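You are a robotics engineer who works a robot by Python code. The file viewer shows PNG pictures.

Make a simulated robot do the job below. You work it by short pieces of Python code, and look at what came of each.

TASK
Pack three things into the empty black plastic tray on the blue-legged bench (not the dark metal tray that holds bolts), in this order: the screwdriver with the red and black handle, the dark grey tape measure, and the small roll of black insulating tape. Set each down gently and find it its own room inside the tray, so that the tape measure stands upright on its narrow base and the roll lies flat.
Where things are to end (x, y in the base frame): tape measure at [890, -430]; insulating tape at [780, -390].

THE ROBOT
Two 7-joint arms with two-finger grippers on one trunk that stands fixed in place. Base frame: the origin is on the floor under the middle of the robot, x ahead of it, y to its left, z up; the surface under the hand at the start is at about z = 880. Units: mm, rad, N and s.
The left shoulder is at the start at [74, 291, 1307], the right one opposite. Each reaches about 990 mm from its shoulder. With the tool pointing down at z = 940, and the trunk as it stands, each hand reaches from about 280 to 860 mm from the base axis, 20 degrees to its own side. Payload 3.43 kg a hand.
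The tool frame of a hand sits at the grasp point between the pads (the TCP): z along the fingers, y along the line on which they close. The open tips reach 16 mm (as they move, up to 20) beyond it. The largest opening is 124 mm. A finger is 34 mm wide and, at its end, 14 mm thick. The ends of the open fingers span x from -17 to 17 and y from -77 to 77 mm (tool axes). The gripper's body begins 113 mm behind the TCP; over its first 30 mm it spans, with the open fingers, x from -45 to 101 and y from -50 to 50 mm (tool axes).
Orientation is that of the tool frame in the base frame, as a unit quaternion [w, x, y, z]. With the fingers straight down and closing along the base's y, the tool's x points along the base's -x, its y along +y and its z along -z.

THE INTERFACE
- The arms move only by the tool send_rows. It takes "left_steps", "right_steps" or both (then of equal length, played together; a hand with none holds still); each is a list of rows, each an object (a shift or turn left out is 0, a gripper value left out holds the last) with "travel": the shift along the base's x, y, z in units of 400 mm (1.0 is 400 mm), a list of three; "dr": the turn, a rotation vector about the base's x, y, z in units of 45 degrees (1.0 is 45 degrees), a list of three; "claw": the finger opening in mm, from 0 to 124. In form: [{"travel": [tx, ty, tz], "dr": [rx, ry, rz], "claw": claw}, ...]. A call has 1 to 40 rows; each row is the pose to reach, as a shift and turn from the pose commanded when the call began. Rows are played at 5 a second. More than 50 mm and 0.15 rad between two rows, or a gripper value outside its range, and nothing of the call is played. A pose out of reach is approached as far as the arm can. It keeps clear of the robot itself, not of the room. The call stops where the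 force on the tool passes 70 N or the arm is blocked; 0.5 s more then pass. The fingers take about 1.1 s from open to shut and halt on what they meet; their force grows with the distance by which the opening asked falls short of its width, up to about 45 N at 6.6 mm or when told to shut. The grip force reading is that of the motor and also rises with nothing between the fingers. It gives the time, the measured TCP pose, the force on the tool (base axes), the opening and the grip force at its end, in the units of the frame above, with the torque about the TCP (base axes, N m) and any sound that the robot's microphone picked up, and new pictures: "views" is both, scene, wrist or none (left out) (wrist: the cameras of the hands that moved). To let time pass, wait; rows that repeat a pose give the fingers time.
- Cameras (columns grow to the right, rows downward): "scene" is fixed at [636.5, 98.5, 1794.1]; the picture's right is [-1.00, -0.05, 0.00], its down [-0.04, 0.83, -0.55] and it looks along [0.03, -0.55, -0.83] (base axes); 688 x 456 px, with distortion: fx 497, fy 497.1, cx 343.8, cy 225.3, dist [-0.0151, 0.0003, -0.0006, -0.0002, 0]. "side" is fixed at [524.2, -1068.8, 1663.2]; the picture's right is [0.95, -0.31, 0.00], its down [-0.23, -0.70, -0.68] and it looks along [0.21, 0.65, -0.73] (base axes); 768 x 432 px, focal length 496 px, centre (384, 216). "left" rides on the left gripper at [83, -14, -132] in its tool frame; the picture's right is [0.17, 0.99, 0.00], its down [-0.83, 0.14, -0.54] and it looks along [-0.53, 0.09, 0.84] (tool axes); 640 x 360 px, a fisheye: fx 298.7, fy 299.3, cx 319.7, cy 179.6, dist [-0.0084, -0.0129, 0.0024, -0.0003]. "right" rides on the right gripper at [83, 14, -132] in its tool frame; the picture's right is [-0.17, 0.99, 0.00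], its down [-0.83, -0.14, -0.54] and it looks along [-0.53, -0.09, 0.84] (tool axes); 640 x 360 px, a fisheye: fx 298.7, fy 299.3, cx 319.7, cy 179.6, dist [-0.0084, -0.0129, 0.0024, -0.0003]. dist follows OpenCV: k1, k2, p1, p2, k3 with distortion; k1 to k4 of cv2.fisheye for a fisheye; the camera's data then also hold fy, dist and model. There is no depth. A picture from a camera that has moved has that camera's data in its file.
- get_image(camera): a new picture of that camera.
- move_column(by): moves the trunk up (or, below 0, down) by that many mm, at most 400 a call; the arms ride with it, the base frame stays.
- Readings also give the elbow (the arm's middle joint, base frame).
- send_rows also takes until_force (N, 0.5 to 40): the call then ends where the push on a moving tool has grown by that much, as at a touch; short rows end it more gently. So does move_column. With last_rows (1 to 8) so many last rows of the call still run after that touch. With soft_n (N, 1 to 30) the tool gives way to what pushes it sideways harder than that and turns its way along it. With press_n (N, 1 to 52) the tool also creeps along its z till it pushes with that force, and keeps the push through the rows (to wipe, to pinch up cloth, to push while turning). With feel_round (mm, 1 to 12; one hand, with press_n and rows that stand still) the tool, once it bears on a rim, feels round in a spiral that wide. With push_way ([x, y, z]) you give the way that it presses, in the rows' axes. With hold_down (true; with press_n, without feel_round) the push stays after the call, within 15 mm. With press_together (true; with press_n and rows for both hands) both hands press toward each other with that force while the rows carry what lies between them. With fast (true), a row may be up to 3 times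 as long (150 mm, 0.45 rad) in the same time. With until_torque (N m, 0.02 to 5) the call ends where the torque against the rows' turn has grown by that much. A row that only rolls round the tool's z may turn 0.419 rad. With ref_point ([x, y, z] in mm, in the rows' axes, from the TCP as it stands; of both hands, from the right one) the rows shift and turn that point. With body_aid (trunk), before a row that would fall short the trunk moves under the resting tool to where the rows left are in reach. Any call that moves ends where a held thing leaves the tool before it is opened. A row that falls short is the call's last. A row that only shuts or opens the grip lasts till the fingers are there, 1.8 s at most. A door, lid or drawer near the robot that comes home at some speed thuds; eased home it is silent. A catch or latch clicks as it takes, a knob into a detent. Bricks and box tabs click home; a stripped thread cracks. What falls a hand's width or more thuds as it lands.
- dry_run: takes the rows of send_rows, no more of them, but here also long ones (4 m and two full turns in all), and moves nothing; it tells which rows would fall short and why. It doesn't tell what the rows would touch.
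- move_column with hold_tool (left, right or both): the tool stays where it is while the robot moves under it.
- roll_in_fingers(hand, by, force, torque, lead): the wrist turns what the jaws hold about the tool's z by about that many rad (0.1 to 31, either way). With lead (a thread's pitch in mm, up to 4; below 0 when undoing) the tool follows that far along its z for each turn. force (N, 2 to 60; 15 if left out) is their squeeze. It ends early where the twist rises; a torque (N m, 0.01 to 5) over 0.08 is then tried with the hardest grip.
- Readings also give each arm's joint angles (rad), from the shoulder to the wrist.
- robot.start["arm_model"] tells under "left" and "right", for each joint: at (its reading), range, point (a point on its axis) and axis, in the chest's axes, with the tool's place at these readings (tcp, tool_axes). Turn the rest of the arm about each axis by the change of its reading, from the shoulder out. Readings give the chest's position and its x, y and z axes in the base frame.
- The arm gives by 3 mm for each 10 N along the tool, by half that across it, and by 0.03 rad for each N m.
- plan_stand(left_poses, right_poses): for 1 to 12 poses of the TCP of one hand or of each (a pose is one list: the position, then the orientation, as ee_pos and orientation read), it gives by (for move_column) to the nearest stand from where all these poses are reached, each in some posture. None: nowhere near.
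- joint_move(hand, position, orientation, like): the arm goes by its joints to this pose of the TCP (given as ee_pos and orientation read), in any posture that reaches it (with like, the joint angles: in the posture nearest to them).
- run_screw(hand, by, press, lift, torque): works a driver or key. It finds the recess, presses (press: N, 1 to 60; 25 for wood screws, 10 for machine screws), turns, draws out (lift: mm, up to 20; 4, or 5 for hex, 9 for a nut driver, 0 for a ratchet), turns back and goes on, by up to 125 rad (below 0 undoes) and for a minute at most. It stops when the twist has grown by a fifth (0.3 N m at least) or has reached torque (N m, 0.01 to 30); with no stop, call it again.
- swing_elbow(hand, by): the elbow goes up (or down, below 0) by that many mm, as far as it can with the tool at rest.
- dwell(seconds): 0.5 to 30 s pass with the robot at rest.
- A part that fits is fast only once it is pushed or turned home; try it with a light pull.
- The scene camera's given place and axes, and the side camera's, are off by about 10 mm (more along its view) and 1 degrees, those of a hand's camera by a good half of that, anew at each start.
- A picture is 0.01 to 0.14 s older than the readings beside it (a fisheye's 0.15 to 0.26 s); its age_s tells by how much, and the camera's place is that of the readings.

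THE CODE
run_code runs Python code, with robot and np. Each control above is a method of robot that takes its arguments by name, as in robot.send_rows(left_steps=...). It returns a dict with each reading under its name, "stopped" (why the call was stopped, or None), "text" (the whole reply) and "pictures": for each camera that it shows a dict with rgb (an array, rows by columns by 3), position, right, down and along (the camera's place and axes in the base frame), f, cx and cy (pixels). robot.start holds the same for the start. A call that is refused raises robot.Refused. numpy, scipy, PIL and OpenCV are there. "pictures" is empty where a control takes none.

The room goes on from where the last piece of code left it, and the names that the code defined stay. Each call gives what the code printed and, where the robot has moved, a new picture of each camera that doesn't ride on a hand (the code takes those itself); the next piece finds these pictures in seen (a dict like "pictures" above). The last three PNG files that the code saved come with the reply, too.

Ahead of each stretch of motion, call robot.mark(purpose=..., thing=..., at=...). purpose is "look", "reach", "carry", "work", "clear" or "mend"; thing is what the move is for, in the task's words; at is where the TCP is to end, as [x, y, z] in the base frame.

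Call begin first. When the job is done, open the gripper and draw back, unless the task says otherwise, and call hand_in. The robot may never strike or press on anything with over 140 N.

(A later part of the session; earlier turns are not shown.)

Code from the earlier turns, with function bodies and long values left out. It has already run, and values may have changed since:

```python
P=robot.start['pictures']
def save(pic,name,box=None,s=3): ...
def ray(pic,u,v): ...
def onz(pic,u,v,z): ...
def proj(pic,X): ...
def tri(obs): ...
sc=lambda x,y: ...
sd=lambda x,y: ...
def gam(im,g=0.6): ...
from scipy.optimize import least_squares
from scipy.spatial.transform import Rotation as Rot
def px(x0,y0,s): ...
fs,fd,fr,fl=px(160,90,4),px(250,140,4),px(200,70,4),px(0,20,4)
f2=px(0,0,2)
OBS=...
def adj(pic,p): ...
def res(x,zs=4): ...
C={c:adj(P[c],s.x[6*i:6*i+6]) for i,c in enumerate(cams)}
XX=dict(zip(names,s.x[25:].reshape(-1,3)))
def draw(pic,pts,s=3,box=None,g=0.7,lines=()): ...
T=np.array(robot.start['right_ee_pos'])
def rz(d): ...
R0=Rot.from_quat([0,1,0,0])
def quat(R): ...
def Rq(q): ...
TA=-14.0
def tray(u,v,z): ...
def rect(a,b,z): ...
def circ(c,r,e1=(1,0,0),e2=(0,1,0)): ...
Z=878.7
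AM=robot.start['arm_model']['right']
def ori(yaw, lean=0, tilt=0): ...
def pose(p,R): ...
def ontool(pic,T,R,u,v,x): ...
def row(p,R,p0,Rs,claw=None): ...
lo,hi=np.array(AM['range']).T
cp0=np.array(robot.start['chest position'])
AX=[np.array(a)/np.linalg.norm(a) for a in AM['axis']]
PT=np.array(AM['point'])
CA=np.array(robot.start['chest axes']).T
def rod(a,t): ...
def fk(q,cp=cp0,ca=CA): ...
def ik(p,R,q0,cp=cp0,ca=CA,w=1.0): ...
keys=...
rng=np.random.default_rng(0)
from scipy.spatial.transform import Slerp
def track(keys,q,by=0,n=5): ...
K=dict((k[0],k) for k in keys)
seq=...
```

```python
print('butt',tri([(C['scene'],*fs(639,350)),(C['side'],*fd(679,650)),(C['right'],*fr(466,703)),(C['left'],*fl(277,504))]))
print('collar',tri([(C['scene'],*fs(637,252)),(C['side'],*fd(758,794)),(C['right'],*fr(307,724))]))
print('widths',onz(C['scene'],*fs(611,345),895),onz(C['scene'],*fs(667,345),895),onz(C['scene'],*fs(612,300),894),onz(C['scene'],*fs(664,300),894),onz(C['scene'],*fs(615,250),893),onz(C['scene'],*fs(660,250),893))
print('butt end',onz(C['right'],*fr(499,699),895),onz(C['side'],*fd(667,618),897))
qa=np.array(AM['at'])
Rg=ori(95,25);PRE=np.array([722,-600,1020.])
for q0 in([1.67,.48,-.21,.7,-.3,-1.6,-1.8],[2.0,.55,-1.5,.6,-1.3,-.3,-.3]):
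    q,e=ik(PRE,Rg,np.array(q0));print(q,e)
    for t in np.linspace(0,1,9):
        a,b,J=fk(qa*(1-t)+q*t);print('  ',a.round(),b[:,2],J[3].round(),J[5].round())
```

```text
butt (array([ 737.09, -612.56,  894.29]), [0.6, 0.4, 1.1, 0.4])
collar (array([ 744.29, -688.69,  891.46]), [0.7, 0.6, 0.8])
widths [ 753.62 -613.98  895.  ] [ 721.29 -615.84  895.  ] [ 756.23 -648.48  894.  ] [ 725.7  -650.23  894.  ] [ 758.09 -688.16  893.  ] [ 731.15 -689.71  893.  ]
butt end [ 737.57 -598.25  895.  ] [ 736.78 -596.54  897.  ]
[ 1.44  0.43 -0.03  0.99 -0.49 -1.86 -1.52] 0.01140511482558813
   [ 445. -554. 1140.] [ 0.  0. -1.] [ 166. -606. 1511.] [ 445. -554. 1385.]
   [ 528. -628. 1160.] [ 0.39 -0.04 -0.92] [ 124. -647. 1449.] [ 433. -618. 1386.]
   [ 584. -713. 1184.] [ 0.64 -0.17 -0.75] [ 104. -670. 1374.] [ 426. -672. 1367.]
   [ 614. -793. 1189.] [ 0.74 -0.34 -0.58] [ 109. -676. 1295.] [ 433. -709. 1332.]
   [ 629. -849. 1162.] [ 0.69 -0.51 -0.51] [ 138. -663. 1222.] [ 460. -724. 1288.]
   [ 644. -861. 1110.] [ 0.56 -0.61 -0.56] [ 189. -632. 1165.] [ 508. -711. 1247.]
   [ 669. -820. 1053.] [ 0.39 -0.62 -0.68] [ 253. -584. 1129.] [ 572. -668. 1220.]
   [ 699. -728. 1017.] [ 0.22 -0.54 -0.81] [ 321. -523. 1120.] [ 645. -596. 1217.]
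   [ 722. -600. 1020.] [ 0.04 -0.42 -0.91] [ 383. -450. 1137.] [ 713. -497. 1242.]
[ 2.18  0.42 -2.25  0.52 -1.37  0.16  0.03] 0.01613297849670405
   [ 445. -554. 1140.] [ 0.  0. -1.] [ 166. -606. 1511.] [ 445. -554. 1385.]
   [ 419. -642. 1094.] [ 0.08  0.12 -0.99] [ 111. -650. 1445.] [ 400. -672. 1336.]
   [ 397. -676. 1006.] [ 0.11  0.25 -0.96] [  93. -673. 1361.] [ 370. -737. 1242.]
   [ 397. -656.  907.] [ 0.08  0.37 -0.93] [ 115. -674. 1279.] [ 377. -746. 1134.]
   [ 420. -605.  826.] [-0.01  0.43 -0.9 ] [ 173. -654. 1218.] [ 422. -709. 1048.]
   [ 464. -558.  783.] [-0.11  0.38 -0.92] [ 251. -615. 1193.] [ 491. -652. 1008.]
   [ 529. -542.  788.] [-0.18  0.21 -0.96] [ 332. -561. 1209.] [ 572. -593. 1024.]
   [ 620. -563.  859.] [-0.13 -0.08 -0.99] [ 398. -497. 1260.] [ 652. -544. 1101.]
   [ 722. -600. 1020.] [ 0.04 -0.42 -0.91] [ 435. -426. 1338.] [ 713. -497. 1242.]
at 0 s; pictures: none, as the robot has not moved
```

```python
def ik3(p,R,q0,j3,cp=cp0):
    Rm=R.as_matrix()
    def f(q):
        a,b,_=fk(q,cp);return np.r_[a-p,(b-Rm).ravel()*200,(q[2]-j3)*100]
    s=least_squares(f,np.clip(q0,lo+1e-3,hi-1e-3),bounds=(lo,hi),max_nfev=60);return s.x,np.linalg.norm(s.fun)
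def pathq(q):
    A=np.array([fk(qa*(1-t)+q*t)[0] for t in np.linspace(0,1,21)]);d=A[-1]-A[0]
    tt=np.clip((A-A[0])@d/(d@d),0,1);return np.linalg.norm(A-A[0]-np.outer(tt,d),axis=1).max().round(),A[:,2].min().round(),A[:,1].min().round()
for p,R in[([722,-600,1020],Rg),([690,-580,1050],Rg),([650,-570,1070],ori(80,25)),([640,-600,1080],ori(95,35)),([600,-560,1090],ori(60,15)),([690,-590,1050],ori(95,30,-10)),([690,-590,1050],ori(95,30,10))]:
    print(p,R.apply([0,0,1]));q=np.array([1.5,.5,0,1.,-.5,-1.7,-1.5])
    for j3 in(0,-.3,-.6,-.9,-1.2,-1.5,-1.8,-2.1,-2.4):
        q,e=ik3(np.array(p),R,q,j3);print('   ',q,round(e,1),*pathq(q))
```

```text
[722, -600, 1020] [ 0.04 -0.42 -0.91]
    [ 1.46  0.42 -0.    0.96 -0.62 -1.87 -1.41] 0.0 286.0 1011.0 -863.0
    [ 1.43  0.47 -0.3   1.02  0.31 -1.86 -2.14] 0.0 320.0 1020.0 -886.0
    [ 1.6   0.4  -0.59  0.71  1.21 -1.85 -2.9 ] 2.1 409.0 1017.0 -966.0
    [ 1.61  0.46 -0.79  0.74  1.4  -2.01 -3.  ] 20.2 411.0 1021.0 -965.0
    [ 1.62  0.45 -0.85  0.72  1.44 -2.01 -3.  ] 42.4 408.0 1020.0 -962.0
    [ 1.63  0.44 -0.9   0.71  1.47 -2.01 -3.  ] 68.2 404.0 1019.0 -960.0
    [ 1.63  0.43 -0.94  0.7   1.47 -2.01 -2.99] 95.0 399.0 1019.0 -957.0
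    [ 1.63  0.44 -0.99  0.72  1.47 -2.01 -2.96] 122.2 390.0 1019.0 -950.0
    [ 1.62  0.45 -1.04  0.74  1.47 -2.01 -2.92] 149.5 381.0 1018.0 -942.0
[690, -580, 1050] [ 0.04 -0.42 -0.91]
    [ 1.35  0.42 -0.02  1.24 -0.3  -2.01 -1.7 ] 6.3 275.0 1045.0 -836.0
    [ 1.37  0.5  -0.29  1.24  0.27 -2.01 -2.08] 5.8 299.0 1048.0 -851.0
    [ 1.44  0.54 -0.52  1.14  0.7  -2.01 -2.39] 17.2 330.0 1044.0 -881.0
    [ 1.68  0.41 -0.79  0.64  1.36 -2.01 -3.  ] 30.2 420.0 1033.0 -976.0
    [ 1.69  0.4  -0.85  0.61  1.4  -2.01 -3.  ] 47.8 417.0 1031.0 -976.0
    [ 1.69  0.39 -0.9   0.59  1.43 -2.01 -3.  ] 71.7 415.0 1029.0 -975.0
    [ 1.7   0.38 -0.95  0.58  1.46 -2.01 -3.  ] 97.4 411.0 1028.0 -972.0
    [ 1.7   0.37 -0.99  0.57  1.47 -2.01 -3.  ] 123.9 407.0 1027.0 -971.0
    [ 1.71  0.37 -1.02  0.55  1.47 -2.01 -3.  ] 151.1 404.0 1027.0 -969.0
[650, -570, 1070] [-0.07 -0.42 -0.91]
    [ 1.36  0.46 -0.09  1.21 -0.16 -2.01 -1.56] 58.1 282.0 1043.0 -849.0
    [ 1.39  0.5  -0.24  1.18  0.11 -2.01 -1.74] 57.3 295.0 1044.0 -860.0
    [ 1.45  0.52 -0.42  1.1   0.4  -2.01 -1.94] 63.3 316.0 1044.0 -881.0
    [ 1.89  0.24 -0.84  0.11  1.47 -2.01 -3.  ] 42.6 481.0 1021.0 -1044.0
    [ 1.88  0.23 -0.87  0.11  1.47 -2.01 -2.99] 54.6 476.0 1019.0 -1040.0
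    [ 1.88  0.22 -0.9   0.1   1.47 -2.01 -2.98] 75.9 472.0 1017.0 -1036.0
    [ 1.87  0.22 -0.94  0.1   1.47 -2.01 -2.97] 100.7 467.0 1015.0 -1032.0
    [ 1.87  0.21 -0.97  0.1   1.47 -2.01 -2.95] 126.9 462.0 1013.0 -1028.0
    [ 1.86  0.2  -1.    0.11  1.47 -2.01 -2.94] 153.9 457.0 1011.0 -1024.0
[640, -600, 1080] [ 0.05 -0.57 -0.82]
    [ 1.2   0.54 -0.08  1.51 -0.24 -2.01 -1.73] 33.4 205.0 1066.0 -793.0
    [ 1.22  0.62 -0.27  1.5   0.1  -2.01 -1.92] 31.2 220.0 1066.0 -801.0
    [ 1.28  0.69 -0.47  1.47  0.41 -2.01 -2.1 ] 38.0 237.0 1064.0 -813.0
    [ 1.34  0.73 -0.66  1.43  0.67 -2.01 -2.25] 50.5 252.0 1061.0 -826.0
    [ 1.4   0.75 -0.82  1.38  0.88 -2.01 -2.36] 66.5 262.0 1058.0 -837.0
    [ 1.45  0.76 -0.96  1.35  1.04 -2.01 -2.44] 84.9 267.0 1054.0 -842.0
    [ 1.49  0.78 -1.09  1.36  1.17 -2.01 -2.48] 104.8 264.0 1051.0 -838.0
    [ 1.52  0.84 -1.26  1.46  1.29 -2.01 -2.45] 125.3 248.0 1048.0 -818.0
    [ 1.67  0.98 -1.63  1.69  1.47 -2.01 -2.34] 143.7 212.0 1048.0 -768.0
[600, -560, 1090] [-0.13 -0.22 -0.97]
    [ 2.    0.48  0.16  0.03 -1.42 -2.01 -0.1 ] 73.4 390.0 992.0 -955.0
    [ 2.01  0.48  0.04  0.03 -1.47 -1.91 -0.06] 84.0 372.0 985.0 -940.0
    [ 2.02  0.48 -0.16  0.03 -1.47 -1.73 -0.06] 97.0 347.0 974.0 -919.0
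    [ 2.03  0.48 -0.36  0.03 -1.47 -1.53 -0.06] 111.2 322.0 957.0 -895.0
    [ 2.05  0.47 -0.6   0.03 -1.47 -1.31 -0.04] 125.7 297.0 935.0 -869.0
    [ 2.06  0.45 -0.9   0.03 -1.47 -1.01 -0.01] 139.5 271.0 900.0 -832.0
    [ 2.55  0.75 -2.3   1.29 -1.47  0.28  0.92] 57.0 203.0 920.0 -633.0
    [ 2.56  0.7  -2.37  1.25 -1.47  0.35  0.91] 30.7 219.0 912.0 -630.0
    [ 2.57  0.65 -2.44  1.2  -1.47  0.42  0.88] 4.6 236.0 903.0 -628.0
[690, -590, 1050] [-0.11 -0.51 -0.85]
    [ 1.52  0.41 -0.08  0.91 -0.66 -2.01 -1.42] 18.6 293.0 1019.0 -873.0
    [ 1.47  0.47 -0.31  1.04 -0.09 -2.01 -1.86] 10.7 295.0 1036.0 -872.0
    [ 1.52  0.51 -0.57  0.98  0.44 -2.01 -2.25] 13.9 321.0 1039.0 -896.0
    [ 1.73  0.36 -0.9   0.48  1.27 -2.01 -3.  ] 13.8 412.0 1026.0 -988.0
    [ 1.73  0.35 -0.95  0.46  1.3  -2.01 -3.  ] 30.5 410.0 1023.0 -986.0
    [ 1.73  0.34 -0.99  0.45  1.32 -2.01 -3.  ] 56.6 407.0 1020.0 -984.0
    [ 1.73  0.33 -1.04  0.44  1.35 -2.01 -3.  ] 83.8 404.0 1018.0 -981.0
    [ 1.73  0.33 -1.08  0.43  1.37 -2.01 -3.  ] 111.2 401.0 1016.0 -978.0
    [ 1.73  0.32 -1.12  0.43  1.39 -2.01 -3.  ] 138.8 397.0 1014.0 -975.0
[690, -590, 1050] [ 0.19 -0.48 -0.85]
    [ 1.23  0.45  0.    1.43 -0.33 -1.92 -1.59] 0.0 226.0 1050.0 -790.0
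    [ 1.25  0.57 -0.3   1.43  0.37 -1.93 -2.04] 0.0 261.0 1050.0 -810.0
    [ 1.36  0.64 -0.6   1.35  0.93 -1.99 -2.41] 0.0 305.0 1050.0 -845.0
    [ 1.44  0.65 -0.78  1.25  1.2  -2.01 -2.59] 16.8 326.0 1046.0 -867.0
    [ 1.49  0.64 -0.9   1.18  1.37 -2.01 -2.69] 39.3 336.0 1041.0 -880.0
    [ 1.52  0.63 -0.99  1.15  1.47 -2.01 -2.73] 63.0 337.0 1038.0 -883.0
    [ 1.52  0.66 -1.08  1.2   1.47 -2.01 -2.66] 87.5 322.0 1037.0 -867.0
    [ 1.53  0.71 -1.19  1.29  1.47 -2.01 -2.56] 112.1 301.0 1036.0 -844.0
    [ 1.56  0.77 -1.34  1.42  1.47 -2.01 -2.42] 136.1 273.0 1035.0 -812.0
at 0 s; pictures: none, as the robot has not moved
```

```python
def ikj(p,R,q0,j,val,cp=cp0):
    Rm=R.as_matrix()
    def f(q):
        a,b,_=fk(q,cp);return np.r_[a-p,(b-Rm).ravel()*200,(q[j]-val)*100]
    s=least_squares(f,np.clip(q0,lo+1e-3,hi-1e-3),bounds=(lo,hi),max_nfev=40);return s.x,np.linalg.norm(s.fun)
for p,o in[([722,-600,1000],(95,25,8)),([690,-590,1010],(95,25,12)),([660,-585,1030],(95,22,15)),([620,-580,1040],(90,20,20)),([580,-570,1060],(75,15,20)),([690,-590,1020],(95,35,10))]:
    R=ori(*o);print(p,o,R.apply([0,0,1]))
    for j6 in(-1.9,-1.7,-1.5,-1.3,-1.1,-.9,-.6,-.3):
        q,e=ikj(np.array(p),R,np.array([1.6,.6,-1.9-j6*1.1,1.2,-1.1,j6,-.8]),5,j6)
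        if e<5:print('   ',q,round(e,1),*pathq(q))
for o in((95,25,0),(95,25,4),(95,28,5)):
  print(o)
  for j6 in(-1.7,-1.5,-1.3,-1.1,-.9,-.6,-.3,0):
    q,e=ikj(np.array([740,-650,904]),ori(*o),np.array([1.6,.6,-1.9-j6*1.1,.5,-.7,j6,-.8]),5,j6)
    if e<5:print('   ',q,round(e,1))
```

```text
[722, -600, 1000] (95, 25, 8) [ 0.16 -0.41 -0.9 ]
    [ 1.54  0.47  0.03  0.79 -1.45 -1.7  -0.6 ] 0.0 264.0 974.0 -839.0
    [ 1.96  0.67 -1.39  0.76 -1.47 -0.58 -0.02] 4.1 221.0 880.0 -732.0
    [ 2.09  0.66 -1.78  0.84 -1.39 -0.3   0.11] 0.0 229.0 852.0 -699.0
[690, -590, 1010] (95, 25, 12) [ 0.22 -0.4  -0.89]
    [ 1.25  0.33  0.31  1.32 -0.97 -1.9  -1.18] 0.0 231.0 1010.0 -797.0
    [ 2.2   0.81 -1.9   1.21 -1.36 -0.3   0.35] 0.0 202.0 885.0 -676.0
[660, -585, 1030] (95, 22, 15) [ 0.27 -0.35 -0.9 ]
    [ 1.09  0.42  0.12  1.6   0.   -1.91 -1.91] 1.6 248.0 1030.0 -777.0
    [ 2.26  0.94 -1.89  1.43 -1.37 -0.3   0.43] 0.0 178.0 924.0 -667.0
[620, -580, 1040] (90, 20, 20) [ 0.32 -0.34 -0.88]
    [ 2.44  1.04 -2.09  1.68 -1.31 -0.3   0.66] 0.0 164.0 941.0 -654.0
[580, -570, 1060] (75, 15, 20) [ 0.25 -0.34 -0.91]
[690, -590, 1020] (95, 35, 10) [ 0.19 -0.56 -0.81]
    [ 1.22  0.42  0.06  1.37 -0.83 -1.9  -1.14] 0.0 208.0 1017.0 -783.0
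    [ 2.28  0.68 -2.14  1.22 -1.37 -0.3   0.51] 0.0 244.0 848.0 -663.0
(95, 25, 0)
    [ 1.46  0.44 -0.21  0.61 -0.   -1.47 -1.89] 3.7
    [ 1.63  0.49 -0.41  0.35 -0.6  -1.3  -1.31] 0.0
    [ 1.79  0.42 -0.61  0.05 -0.63 -1.1  -1.26] 0.0
(95, 25, 4)
    [ 1.38  0.45 -0.15  0.74 -0.   -1.47 -1.87] 3.2
    [ 1.55  0.53 -0.37  0.52 -0.73 -1.3  -1.16] 0.0
    [ 1.68  0.53 -0.63  0.33 -0.89 -1.1  -0.95] 0.0
    [ 1.8   0.46 -0.85  0.11 -0.91 -0.9  -0.9 ] 0.0
(95, 28, 5)
    [ 1.35  0.46 -0.2   0.8  -0.   -1.47 -1.82] 3.6
    [ 1.52  0.55 -0.42  0.59 -0.76 -1.3  -1.07] 0.0
    [ 1.65  0.55 -0.69  0.43 -0.94 -1.1  -0.83] 0.0
    [ 1.75  0.51 -0.94  0.29 -1.01 -0.9  -0.7 ] 0.0
    [ 1.84  0.4  -1.26  0.03 -1.03 -0.6  -0.64] 1.9
at 0 s; pictures: none, as the robot has not moved
```

```python
out=[]
for p in([700,-590,1005],[680,-580,1020],[660,-575,1030],[630,-570,1040]):
  for yaw in(85,100):
    for l in(30,36,42):
      for t in(10,18,26):
        R=ori(yaw,l,t)
        for j5 in(-.9,-1.25):
            q,e=ikj(np.array(p),R,np.array([1.2,.45,0.1,1.4,j5,-1.8,-1.]),4,j5)
            if e<1:
                d=pathq(q)
                if d[0]<195 and d[1]>p[2]-20: out.append((round(np.degrees((R*Rg.inv()).magnitude())),p,(yaw,l,t),q,d))
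out.sort(key=lambda a:a[0])
for o in out[:30]:print(o[0],o[1],o[2],o[3],*o[4])
```

```text
15 [680, -580, 1020] (100, 36, 10) [ 1.17  0.39  0.12  1.47 -0.9  -1.91 -1.18] 194.0 1018.0 -762.0
15 [660, -575, 1030] (100, 36, 10) [ 1.13  0.35  0.19  1.57 -0.9  -1.98 -1.24] 187.0 1030.0 -749.0
19 [700, -590, 1005] (100, 30, 18) [ 1.15  0.4   0.21  1.44 -0.9  -1.73 -1.18] 189.0 1005.0 -758.0
19 [680, -580, 1020] (100, 30, 18) [ 1.12  0.33  0.3   1.55 -0.9  -1.83 -1.25] 185.0 1020.0 -745.0
19 [680, -580, 1020] (100, 30, 18) [ 1.19  0.27  0.41  1.48 -1.25 -1.89 -1.03] 193.0 1020.0 -757.0
19 [660, -575, 1030] (100, 30, 18) [ 1.1   0.28  0.37  1.65 -0.9  -1.9  -1.32] 182.0 1030.0 -734.0
19 [660, -575, 1030] (100, 30, 18) [ 1.18  0.19  0.51  1.59 -1.25 -1.98 -1.13] 191.0 1030.0 -748.0
19 [630, -570, 1040] (100, 30, 18) [ 1.07  0.21  0.45  1.78 -0.9  -1.98 -1.41] 180.0 1040.0 -720.0
20 [700, -590, 1005] (100, 42, 10) [ 1.21  0.5  -0.12  1.36 -0.9  -1.8  -1.  ] 193.0 997.0 -770.0
20 [680, -580, 1020] (100, 42, 10) [ 1.16  0.45 -0.02  1.48 -0.9  -1.9  -1.07] 184.0 1015.0 -755.0
20 [660, -575, 1030] (100, 42, 10) [ 1.11  0.41  0.06  1.58 -0.9  -1.97 -1.13] 175.0 1027.0 -742.0
21 [700, -590, 1005] (100, 36, 18) [ 1.13  0.48  0.05  1.46 -0.9  -1.71 -1.03] 174.0 1005.0 -749.0
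21 [700, -590, 1005] (100, 36, 18) [ 1.19  0.45  0.1   1.38 -1.25 -1.74 -0.76] 185.0 999.0 -759.0
21 [680, -580, 1020] (100, 36, 18) [ 1.09  0.41  0.15  1.57 -0.9  -1.81 -1.11] 168.0 1020.0 -735.0
21 [680, -580, 1020] (100, 36, 18) [ 1.16  0.34  0.26  1.5  -1.25 -1.87 -0.89] 178.0 1017.0 -746.0
21 [660, -575, 1030] (100, 36, 18) [ 1.06  0.36  0.22  1.67 -0.9  -1.88 -1.18] 161.0 1030.0 -722.0
21 [660, -575, 1030] (100, 36, 18) [ 1.13  0.27  0.36  1.61 -1.25 -1.95 -0.99] 171.0 1029.0 -735.0
21 [630, -570, 1040] (100, 36, 18) [ 1.02  0.29  0.31  1.79 -0.9  -1.95 -1.27] 154.0 1040.0 -705.0
24 [660, -575, 1030] (85, 36, 18) [ 1.15  0.38  0.1   1.53 -0.9  -2.01 -0.89] 190.0 1027.0 -755.0
25 [700, -590, 1005] (100, 42, 18) [ 1.14  0.55 -0.12  1.46 -0.9  -1.71 -0.89] 169.0 1001.0 -746.0
25 [700, -590, 1005] (100, 42, 18) [ 1.2   0.52 -0.07  1.38 -1.25 -1.73 -0.61] 184.0 990.0 -758.0
25 [680, -580, 1020] (100, 42, 18) [ 1.09  0.49 -0.01  1.58 -0.9  -1.8  -0.97] 160.0 1018.0 -731.0
25 [680, -580, 1020] (100, 42, 18) [ 1.14  0.42  0.1   1.51 -1.25 -1.86 -0.74] 173.0 1010.0 -744.0
25 [660, -575, 1030] (100, 42, 18) [ 1.05  0.44  0.07  1.67 -0.9  -1.87 -1.04] 151.0 1030.0 -718.0
25 [660, -575, 1030] (100, 42, 18) [ 1.1   0.34  0.21  1.61 -1.25 -1.94 -0.84] 163.0 1024.0 -731.0
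25 [630, -570, 1040] (100, 42, 18) [ 0.99  0.38  0.17  1.8  -0.9  -1.95 -1.13] 139.0 1040.0 -699.0
27 [700, -590, 1005] (100, 30, 26) [ 1.06  0.43  0.23  1.54 -0.9  -1.61 -1.1 ] 160.0 1005.0 -728.0
27 [700, -590, 1005] (100, 30, 26) [ 1.13  0.44  0.24  1.47 -1.25 -1.6  -0.79] 163.0 1005.0 -737.0
27 [680, -580, 1020] (100, 30, 26) [ 1.04  0.34  0.33  1.65 -0.9  -1.71 -1.19] 158.0 1020.0 -716.0
27 [680, -580, 1020] (100, 30, 26) [ 1.11  0.3   0.41  1.59 -1.25 -1.75 -0.95] 162.0 1020.0 -727.0
at 0 s; pictures: none, as the robot has not moved
```

```python
pA=np.array([680,-580,1028.]);RA=ori(100,36,18)
qA,e=ikj(pA,RA,np.array([1.09,.41,.15,1.57,-.9,-1.81,-1.11]),4,-.9);print(qA,e,pathq(qA))
def show(r):
    global last
    last=r
    print('stopped',r['stopped'],'t',r['time'])
    for k in('right_ee_pos','right_orientation','right_contact_force','right_torque','right_opening','right_gripper_force','right_joint angles','right_elbow','chest position','left_ee_pos'):print(' ',k,r[k])
    for k in r:
        if 'sound' in k: print(k,r[k])
robot.mark(purpose='reach',thing='screwdriver with the red and black handle',at=[740,-650,905])
r=robot.joint_move(hand='right',position=list(map(float,pA)),orientation=quat(RA),like=list(map(float,qA)));show(r);print(r['text'])
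W1=robot.get_image(camera='right')['pictures']['right'];S1=r
save(gam(W1['rgb'],.7),'a.png',None,2)
```

```text
[ 1.11  0.4   0.16  1.58 -0.9  -1.83 -1.13] 0.010722606950660213 (np.float64(168.0), np.float64(1028.0), np.float64(-735.0))
stopped None t 6.0
  right_ee_pos [678.9, -580.8, 1028.3]
  right_orientation [0.084, 0.688, -0.64, 0.33]
  right_contact_force [-0.5, -0.7, 0.0]
  right_torque [-0.03, -0.01, -0.02]
  right_opening 123.9
  right_gripper_force 0.2
  right_joint angles [1.103, 0.408, 0.148, 1.576, -0.878, -1.824, -1.14]
  right_elbow [309.4, -448.5, 1043.8]
  chest position [56.5, -0.2, 1315.2]
  left_ee_pos [511.2, -39.9, 1240.6]
time: 6.0
left_ee_pos: [511.2, -39.9, 1240.6]
left_orientation: [0.001, 0.0, 1.0, 0.0]
left_contact_force: [-0.1, -0.7, 0.5]
left_torque: [0.0, 0.0, 0.02]
left_opening: 123.9
left_gripper_force: 0.0
left_joint angles: [2.733, -0.122, -1.796, 1.319, -1.461, 0.747, 2.972]
left_elbow: [369.3, 213.5, 1546.2]
right_ee_pos: [678.9, -580.8, 1028.3]
right_orientation: [0.084, 0.688, -0.64, 0.33]
right_contact_force: [-0.5, -0.7, 0.0]
right_torque: [-0.03, -0.01, -0.02]
right_opening: 123.9
right_gripper_force: 0.2
right_joint angles: [1.103, 0.408, 0.148, 1.576, -0.878, -1.824, -1.14]
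right_elbow: [309.4, -448.5, 1043.8]
trunk travel left (down, up): [-462.0, 128.0]
chest position: [56.5, -0.2, 1315.2]
chest axes: [[0.8946, 0.0, -0.4468], [0.0, 1.0, -0.0001], [0.4468, 0.0001, 0.8946]]
at 6 s; pictures: scene, side, a.png
```

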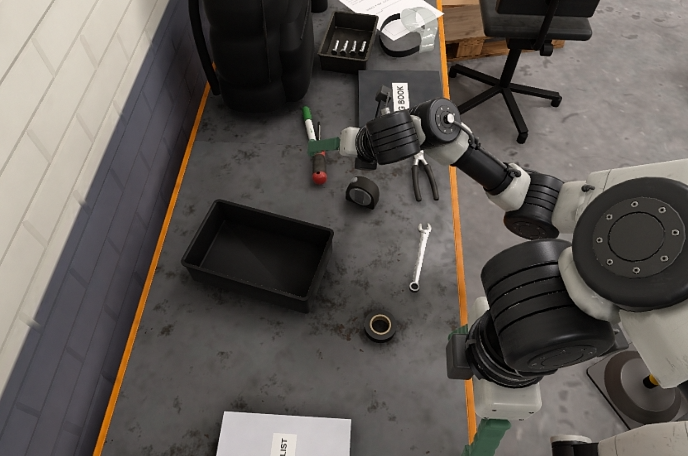

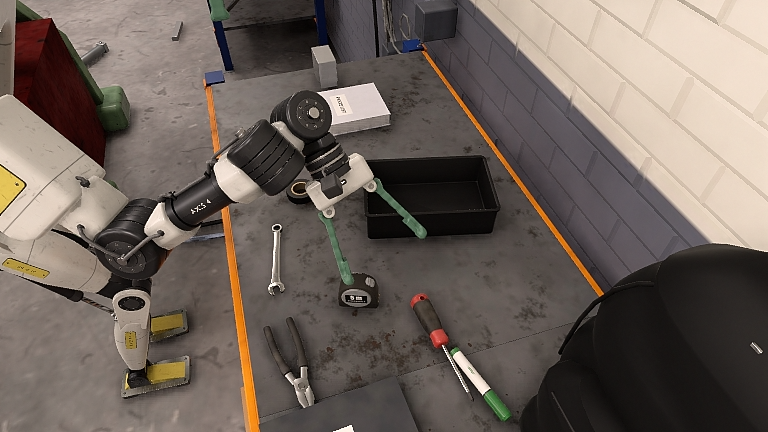

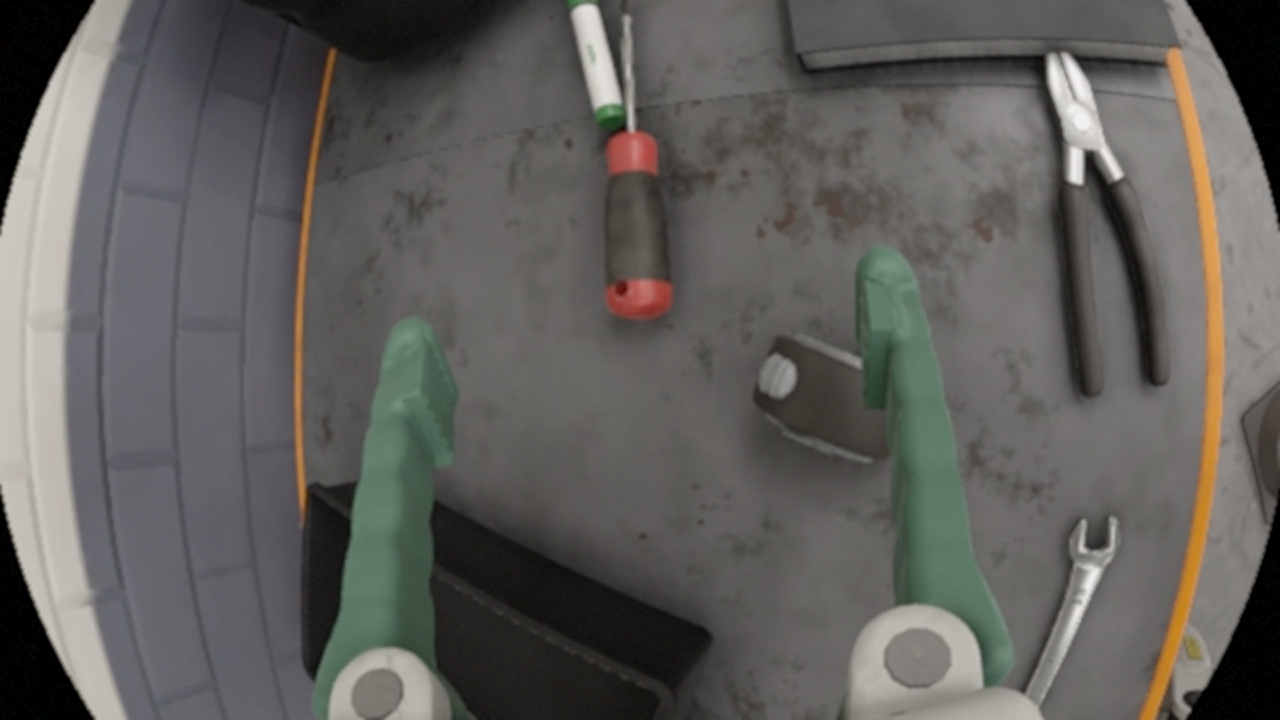

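```python
for n,uv in {'hole':(622,289),'sd neck':(631,134),'button':(777,375),'pl1':(1093,389),'pl2':(1159,379),'rust1':(985,232),'rust5':(643,536),'tray nr-':(668,690),'wr jaw':(1093,552)}.items(): OBS[n]['w1']=f2(*uv)
OBS['rust1'].pop('scene',None);OBS.pop('book b',None);names=list(OBS)
V={'scene':(P['scene'],0,None),'side':(P['side'],1,None),'right':(P['right'],2,R0),'left':(P['left'],3,None),'w1':(W1,2,Rq(S1['right_orientation']))}
def adjm(pic,p,Rt):
    if Rt is None: return adj(pic,p)
    return adj(pic,np.r_[Rt.apply(p[:3]),Rt.apply(p[3:])])
T1=np.array(S1['right_ee_pos']);R1=Rq(S1['right_orientation'])
KN=[('side',T+[0,-69,-8],px(150,150,5)(356,592)),('scene',T+[0,69,-8],px(420,50,5)(269.5,540))]
def fit():
    global C,XX,MP,Z
    names=list(OBS);vs=list(V)
    X0=np.array([tri([(V[c][0],*uv) for c,uv in OBS[n].items()])[0] for n in names])
    nv=len(vs)
    def cam(x,k):
        pic,i,Rt=V[vs[k]];return adj(adjm(pic,x[6*i:6*i+6],Rt),x[25+6*k:31+6*k])
    def res(x):
        r=[];X=x[25+6*nv:].reshape(-1,3)
        for i in range(4):
            k=1 if i<2 else .55;p=x[6*i:6*i+6];r+=list(p[:3]/(8*k))+list(p[3:]/(0.011*k))
        for k,c in enumerate(vs):
            q=cam(x,k);p=x[25+6*k:31+6*k];r+=list(p[:3]/.4)+list(p[3:]/.001)
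            idx=[j for j,n in enumerate(names) if c in OBS[n]]
            r+=list(((proj(q,X[idx])-np.array([OBS[names[j]][c] for j in idx]))/0.6).ravel())
            for cc,Xk,uv in KN:
                if cc==c:r+=list((proj(q,Xk)[0]-uv)/[.6,1.5])
        for j,n in enumerate(names):
            if n.startswith('rust'): r.append((X[j,2]-x[24])/0.3)
        r.append((x[24]-880)/4)
        return np.array(r)
    s=least_squares(res,np.r_[np.zeros(24),880,np.zeros(6*nv),X0.ravel()],loss='soft_l1',x_scale='jac')
    C={c:cam(s.x,k) for k,c in enumerate(vs)};XX=dict(zip(names,s.x[25+6*nv:].reshape(-1,3)));MP=s.x[12:18];Z=s.x[24]
    print(s.cost,Z,MP[:3],np.degrees(MP[3:]))
    for n in names: print(n,XX[n],[np.round(np.linalg.norm(proj(C[c],XX[n])[0]-uv),1).item() for c,uv in OBS[n].items()])
fit()
for uv,z in[((606,295),16),((672,293),16),((605,235),15),((668,232),15),((608,178),14),((659,175),14),((640,319),16)]:print(uv,onz(C['w1'],*f2(*uv),Z+z))
for uv,x in[((377,692),19),((917,657),19)]:print(ontool(C['w1'],T1,R1,*f2(*uv),x))
sdp=dict(C['side']);sdp['rgb']=seen['side']['rgb']
draw(sdp,[T1+R1.apply(v) for v in([12,69,9],[12,-69,9],[19,33.5,-103],[19,-33.5,-103])],6,(290,140,450,310)).save('a.png')
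```

```text
24.307146395458556 881.1025345120642 [ 2.46  1.44 -7.66] [ 0.24 -0.03  0.33]
roll top [ 592.18 -256.98  899.95] [0.2, 0.1, 0.1, 0.2]
wr ring [ 523.65 -346.86  889.2 ] [0.2, 0.1, 0.2, 0.2]
wr jaw [ 498.17 -489.53  887.68] [1.3, 0.6, 1.0, 0.3, 0.6]
tray nr- [ 696.62 -429.1   952.97] [0.6, 0.8, 0.5, 1.1, 1.0]
tray far- [ 945.4  -490.8   952.41] [1.1, 0.3, 1.1, 0.2]
tray far+ [ 983.52 -339.37  953.89] [0.4, 0.5]
tray nr+ [ 733.8  -277.15  953.42] [0.3, 0.2, 0.3]
sd tip [ 757.88 -801.18  885.57] [0.2, 0.1]
sd neck [ 747.06 -701.54  895.23] [0.1, 0.6, 0.3, 0.5]
hole [ 742.04 -612.92  912.85] [0.1, 0.4, 0.8, 0.1, 0.4]
pl1 [ 508.57 -568.83  888.5 ] [0.1, 0.3, 0.3, 0.3, 0.3]
pl2 [ 468.59 -574.15  888.54] [0.0, 0.3, 0.4, 0.1, 0.3]
button [ 658.46 -573.06  943.86] [0.0, 0.3, 0.4, 0.9, 0.3]
mk ring [ 781.72 -799.    894.27] [1.2, 0.2, 0.5, 0.2]
rust1 [ 563.6  -644.11  881.09] [0.3, 0.3, 0.3]
rust2 [ 582.48 -534.81  881.09] [0.1, 0.1, 0.1]
rust3 [ 626.27 -209.69  881.09] [0.1, 0.2, 0.2]
rust4 [ 623.87 -587.55  881.09] [0.1, 0.1]
rust5 [ 741.23 -479.93  881.12] [0.1, 0.3, 0.1]
rust6 [ 555.4  -410.81  881.14] [0.2, 0.1, 0.4, 0.3]
(606, 295) [ 758.88 -611.72  897.1 ]
(672, 293) [ 721.57 -611.9   897.1 ]
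(605, 235) [ 761.05 -644.53  896.1 ]
(668, 232) [ 724.72 -643.79  896.1 ]
(608, 178) [ 760.89 -677.15  895.1 ]
(659, 175) [ 730.69 -675.62  895.1 ]
(640, 319) [ 738.89 -598.83  897.1 ]
[  19.    -34.41 -107.36]
[  19.     34.58 -107.93]
at 6 s; pictures: a.png
```

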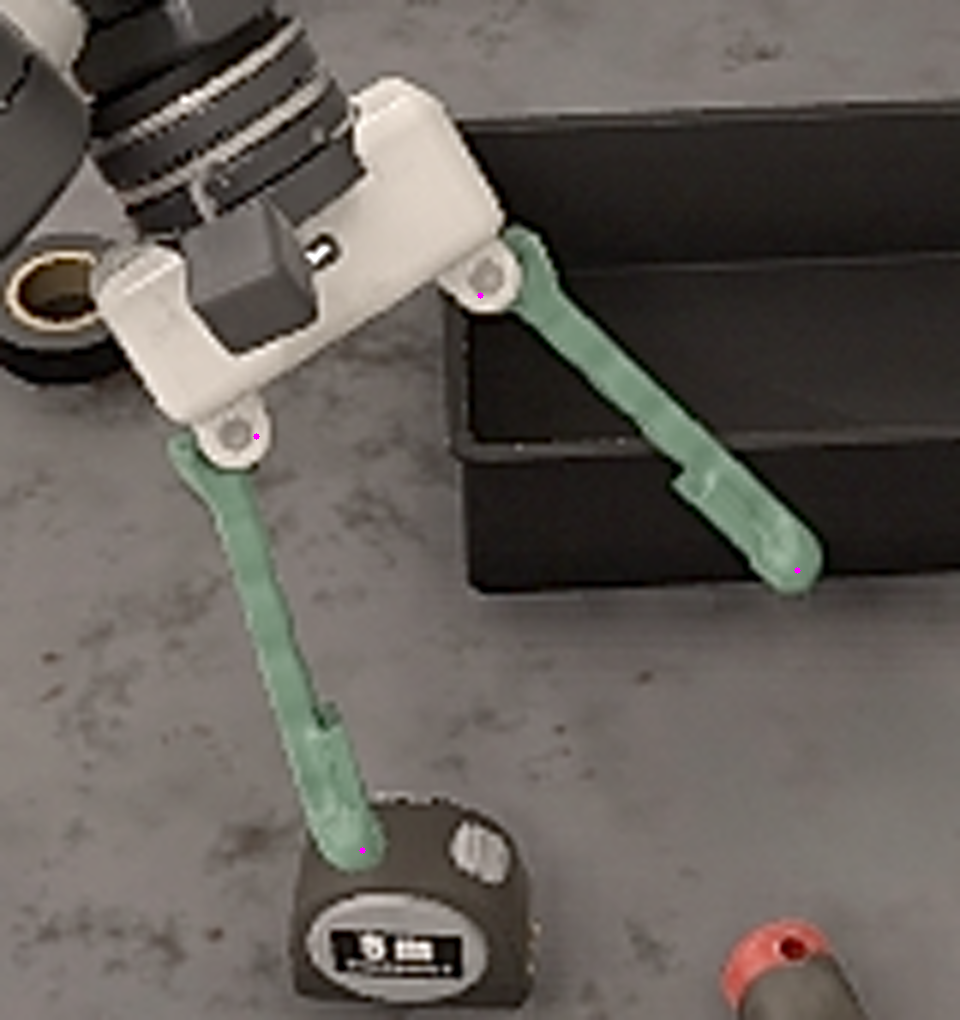

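```python
from scipy.interpolate import PchipInterpolator
cmd=[pA.copy(),RA,124.]
def plan(wps,start=None,v=32,w=0.11,ease=True):
    st=start or cmd
    Ps=[np.array(st[0],float)];Rs=[st[1]];Cs=[st[2]]
    for wp in wps:
        Ps.append(np.array(wp[0],float));Rs.append(wp[1]);Cs.append(wp[2] if len(wp)>2 else Cs[-1])
    d=[max(np.linalg.norm(Ps[i+1]-Ps[i])/v,(Rs[i+1]*Rs[i].inv()).magnitude()/w,abs(Cs[i+1]-Cs[i])/22,.2) for i in range(len(wps))]
    s=np.r_[0,np.cumsum(d)]
    Y=np.c_[Ps,[(R*Rs[0].inv()).as_rotvec() for R in Rs],Cs];f=PchipInterpolator(s,Y)
    n=int(np.ceil(s[-1]+(1.6 if ease else 0)))
    wt=np.ones(n)
    if ease: wt=np.minimum(1,np.minimum(np.arange(n)+1,n-np.arange(n))/2.6)
    ss=np.cumsum(wt)/wt.sum()*s[-1]
    return [(y[:3],Rot.from_rotvec(y[3:6])*Rs[0],float(y[6])) for y in f(ss)]
def rows(pl,claw=True): return [row(p,R,cmd[0],cmd[1],min(124,max(0,c)) if claw else None) for p,R,c in pl]
def go(wps,v=32,w=.11,ease=True,**kw):
    global cmd
    pl=plan(wps,v=v,w=w,ease=ease);cl=any(len(x)>2 for x in wps)
    r=robot.send_rows(right_steps=rows(pl,cl),**kw);show(r)
    if r['stopped']: cmd=[np.array(r['right_ee_pos']),Rq(r['right_orientation']),pl[-1][2]];print(r['text'][-400:])
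    else:
        cmd=list(pl[-1]);print('  err',np.array(r['right_ee_pos'])-cmd[0],np.degrees((Rq(r['right_orientation'])*cmd[1].inv()).as_rotvec()))
    ex=[l for l in r['text'].split('\n') if not l.startswith(('left_','right_','time','chest','trunk'))]
    if ex:print(ex)
    return r
def grip(c,n=1,**kw):
    r=robot.send_rows(right_steps=[{'claw':float(c)}]*n,**kw);cmd[2]=c;show(r)
    ex=[l for l in r['text'].split('\n') if not l.startswith(('left_','right_','time','chest','trunk'))]
    if ex:print(ex)
    return r
def dry(pl): print(robot.dry_run(right_steps=rows(pl,False))['text'])
TC=np.mean([XX[k] for k in XX if k.startswith('tray')],0)*[1,1,0]-[.7,.5,0];print(TC)
Rg=ori(95,23,2);G=np.array([742,-648,905.5])
app=[([732,-627,968],ori(95,25,4),64),(G+[0,3,14],Rg,62)]
pl=plan(app);print(len(pl));dry(pl+[(G,Rg,0)])
Rp=ori(166,23,-6);print(rz(-TA).apply(Rp.apply([0,0,1])))
big=[(np.array(a[0]),a[1],0) for a in app]+[(G,Rg,0),(G+[0,15,70],Rg,0),([755,-530,1010],ori(125,23,2),0),(tray(-40,30,1005),ori(166,23,3),0),(tray(-40,35,908),ori(166,23,5),0),(tray(-50,30,1005),ori(166,25,3),0),([620,-555,1010],ori(159,32),0),([634,-564,922],ori(159,32),0),([640,-555,1020],ori(159,32),0),([880,-425,1020],ori(166,32),0),([886,-428,925],ori(166,32),0),([850,-420,1010],ori(166,32),0)]
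dry(big)
```

```text
[ 839.13 -384.6     0.  ]
7
every row is in reach
[ 0.39 -0.1  -0.92]
every row is in reach
at 6 s; pictures: scene, side
```

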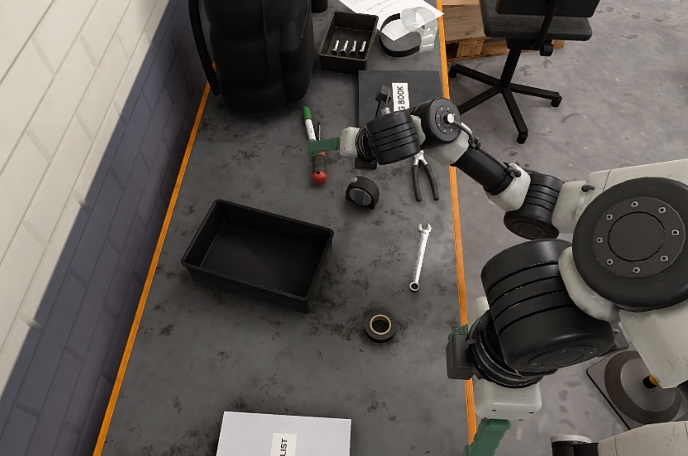

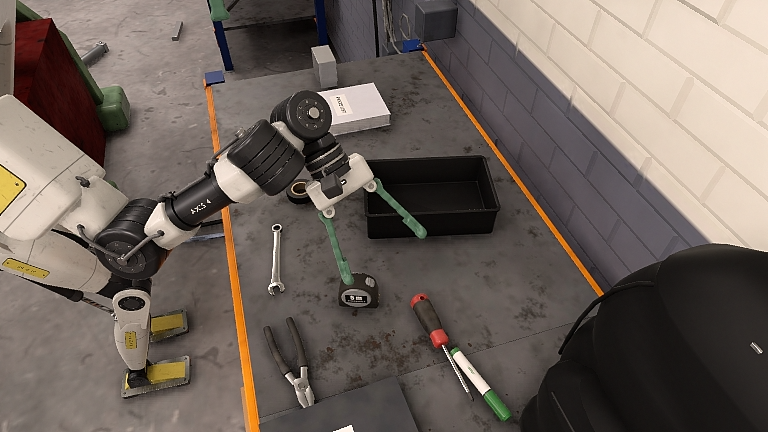

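```python
def wrist(name='a.png',pts=(),lines=(),g=.6,s=2,box=None):
    pic=robot.get_image(camera='right')['pictures']['right'];q=adjm(pic,MP,Rq(last['right_orientation']));q['raw']=pic
    draw(q,pts,s,box,g,lines).save(name);return q
def fixed(c,name=None,box=None,s=4,pts=(),lines=(),g=.6):
    q=dict(C[c]);q['rgb']=robot.get_image(camera=c)['pictures'][c]['rgb']
    if name: draw(q,pts,s,box,g,lines).save(name)
    return q
robot.mark(purpose='reach',thing='screwdriver with the red and black handle',at=G.tolist())
r=go(app,v=26,w=.09)
W2=wrist(pts=[[742,-648,896],XX['hole'],XX['sd neck']]);fixed('side','b.png',(370,230,500,400),6);
```

```text
stopped None t 8.1
  right_ee_pos [740.5, -643.0, 926.3]
  right_orientation [0.126, 0.72, -0.665, 0.156]
  right_contact_force [-2.1, 1.7, 10.1]
  right_torque [0.03, 0.42, -0.06]
  right_opening 63.8
  right_gripper_force 0.2
  right_joint angles [1.562, 0.497, -0.25, 0.515, -0.578, -1.421, -1.368]
  right_elbow [391.6, -467.6, 1179.7]
  chest position [54.9, 1.5, 1315.6]
  left_ee_pos [510.9, -38.0, 1240.6]
  err [-1.5  2.   6.8] [-0.12  0.5  -0.15]
["right joints allow a turn about the tool's z of: [5.76, -1.92]"]
at 8 s; pictures: scene, side, a.png, b.png
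```

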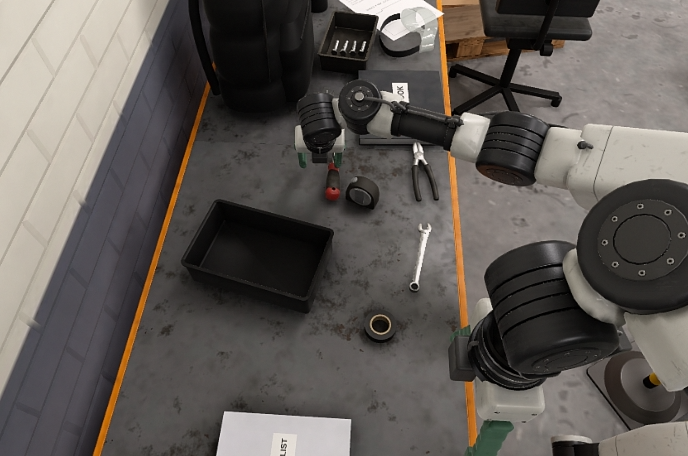

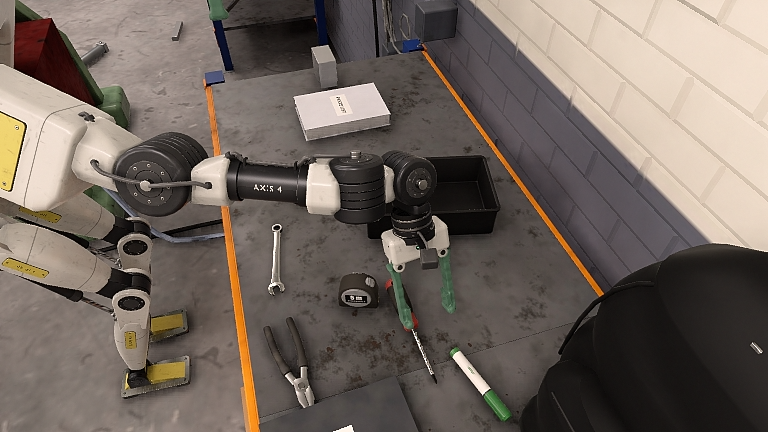

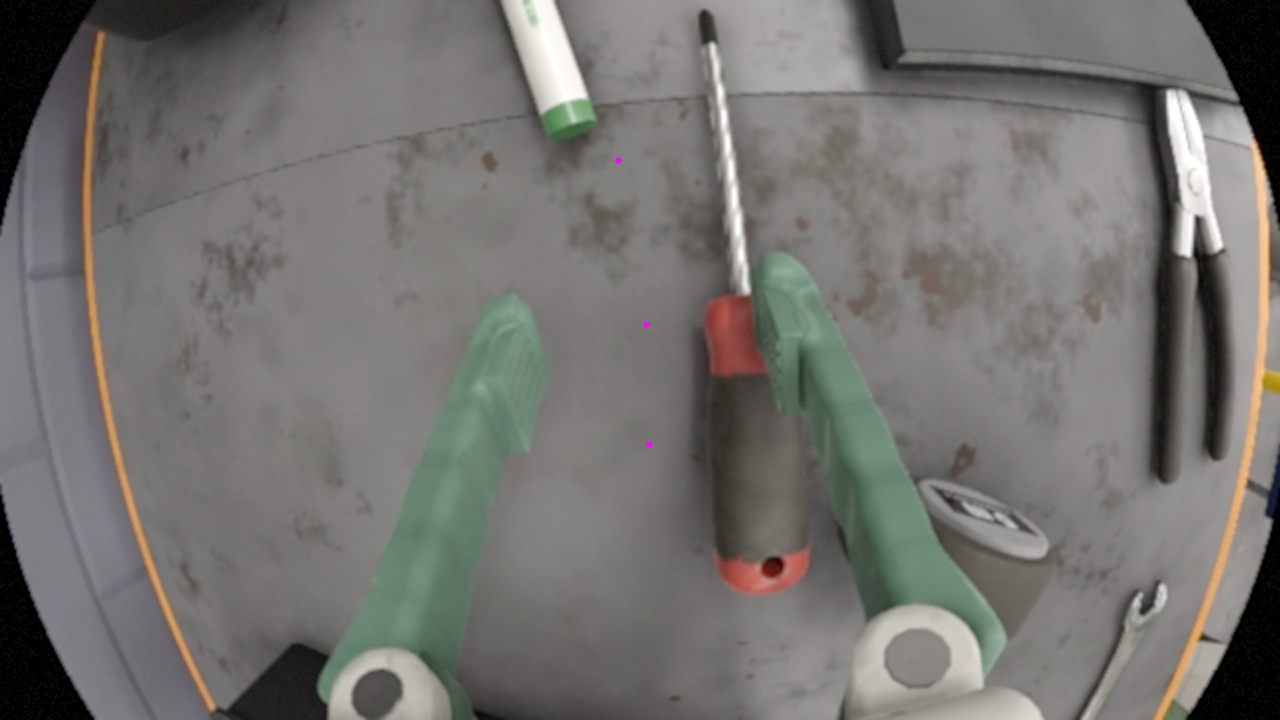

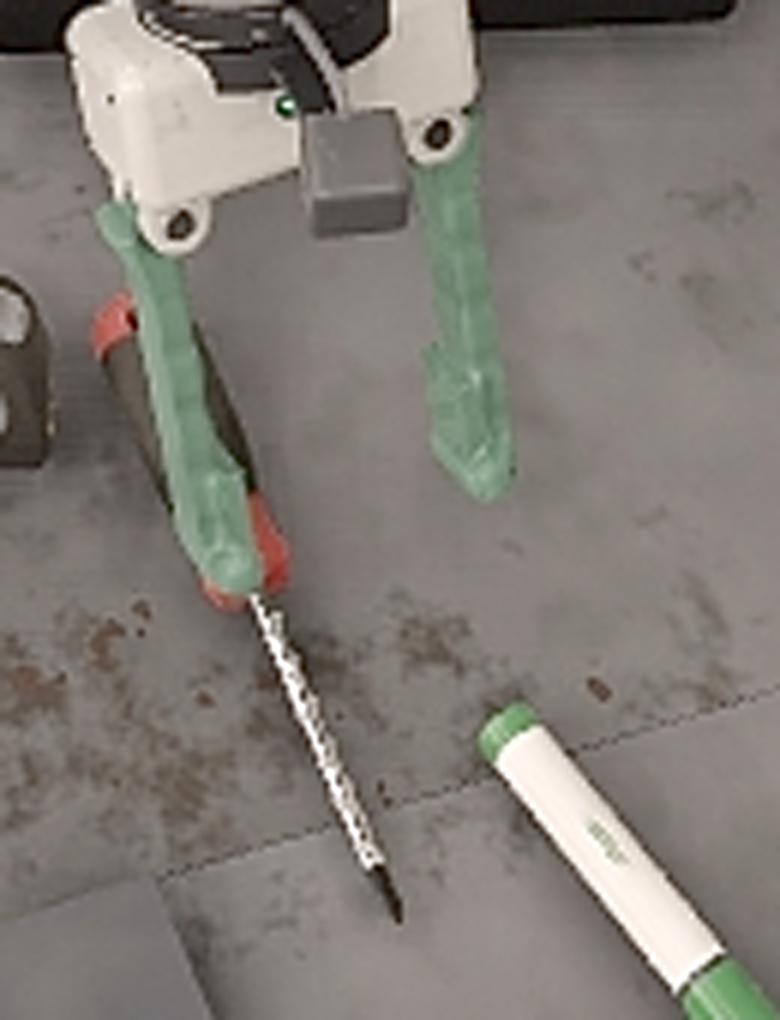

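```python
S2=last
fsd=fixed('side');fsc=fixed('scene','b.png',(290,130,400,220),8)
g6=px(370,230,6)
tip=tri([(W2,*f2(705,11)),(fsd,*g6(400,922))]);neck=tri([(W2,*f2(741,296)),(fsd,*g6(255,596))]);print(tip,neck)
print('hole',onz(W2,*f2(773,567),912))
for uv,z in[((716,560),896),((809,550),896),((710,470),896),((806,465),896),((709,375),895),((764,594),897)]:print(uv,onz(W2,*f2(*uv),z))
print('checks',onz(W2,*f2(1092,310),Z),XX['rust1'],onz(W2,*f2(963,459),Z),XX['rust4'],onz(W2,*f2(674,698),Z),XX['rust5'])
print('rust7',tri([(W2,*f2(489,161)),(C['w1'],*f2(569,143)),(fsd,*g6(599,688))]))
print('tm base side',onz(C['side'],*fd(362,668),Z+2),onz(C['side'],*fd(514,672),Z+2),onz(fsd,*g6(45,467),Z+2))
print('tm base scene',onz(C['scene'],*fs(744,438),Z+2),onz(C['scene'],*fs(853,478),Z+2))
print('disc+',tri([(C['scene'],*fs(801,427)),(C['left'],*fl(298,375))]))
print('disc-',tri([(C['side'],*fd(424,631)),(C['right'],*fr(497,528)),(W2,*f2(984,514))]))
```

```text
(array([ 714.13, -756.68,  883.47]), [0.1, 0.1]) (array([ 710.04, -654.34,  887.92]), [0.4, 0.4])
hole [ 703.85 -567.21  912.  ]
(716, 560) [ 722.72 -562.19  896.  ]
(809, 550) [ 688.94 -563.9   896.  ]
(710, 470) [ 723.71 -597.3   896.  ]
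(806, 465) [ 690.76 -597.02  896.  ]
(709, 375) [ 722.56 -629.91  895.  ]
(764, 594) [ 705.29 -546.9   897.  ]
checks [ 563.3  -643.73  881.1 ] [ 563.6  -644.11  881.09] [ 624.13 -588.04  881.1 ] [ 623.87 -587.55  881.09] [ 742.41 -480.84  881.1 ] [ 741.23 -479.93  881.12]
rust7 (array([ 795.28, -708.64,  881.33]), [0.8, 0.7, 0.5])
tm base side [ 602.1 -568.7  883.1] [ 667.14 -591.85  883.1 ] [ 665.48 -590.85  883.1 ]
tm base scene [ 675.14 -561.99  883.1 ] [ 612.05 -537.61  883.1 ]
disc+ (array([ 643.  , -546.1 ,  917.14]), [0.4, 0.4])
disc- (array([ 630.14, -580.6 ,  916.48]), [0.7, 0.2, 0.6])
at 8 s; pictures: b.png
```

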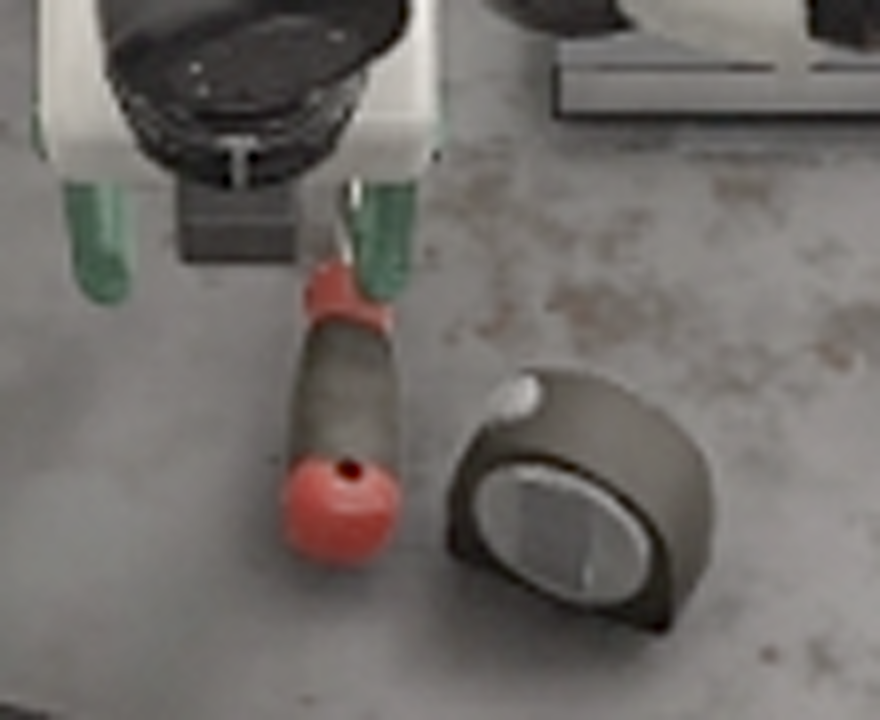

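```python
Rg=ori(92.3,20,-2);G=np.array([708.3,-613,905.])
H=G+[0,0,37]
robot.mark(purpose='mend',thing='screwdriver with the red and black handle',at=H.tolist())
wp=[([740,-643,941],cmd[1],62),(H,Rg,50)];dry(plan(wp))
r=go(wp,v=18,w=.08)
W3=wrist(pts=[[708.3,-613,896],tip[0],neck[0]]);fsd=fixed('side','b.png',(330,230,470,400),6);fsc=fixed('scene','c.png',(290,130,400,220),8)
```

```text
every row is in reach
stopped None t 9.9
  right_ee_pos [708.3, -612.7, 942.6]
  right_orientation [0.132, 0.713, -0.679, 0.111]
  right_contact_force [-0.4, -0.5, 0.1]
  right_torque [0.01, 0.02, 0.02]
  right_opening 49.4
  right_gripper_force 0.1
  right_joint angles [1.473, 0.457, 0.0, 0.719, -0.78, -1.703, -1.23]
  right_elbow [384.6, -458.5, 1151.4]
  chest position [57.5, 0.7, 1316.4]
  left_ee_pos [511.1, -40.6, 1241.4]
  err [0.  0.3 0.6] [0.23 0.16 0.12]
["right joints allow a turn about the tool's z of: [5.934, -2.269]"]
at 10 s; pictures: scene, side, a.png, b.png, c.png
```

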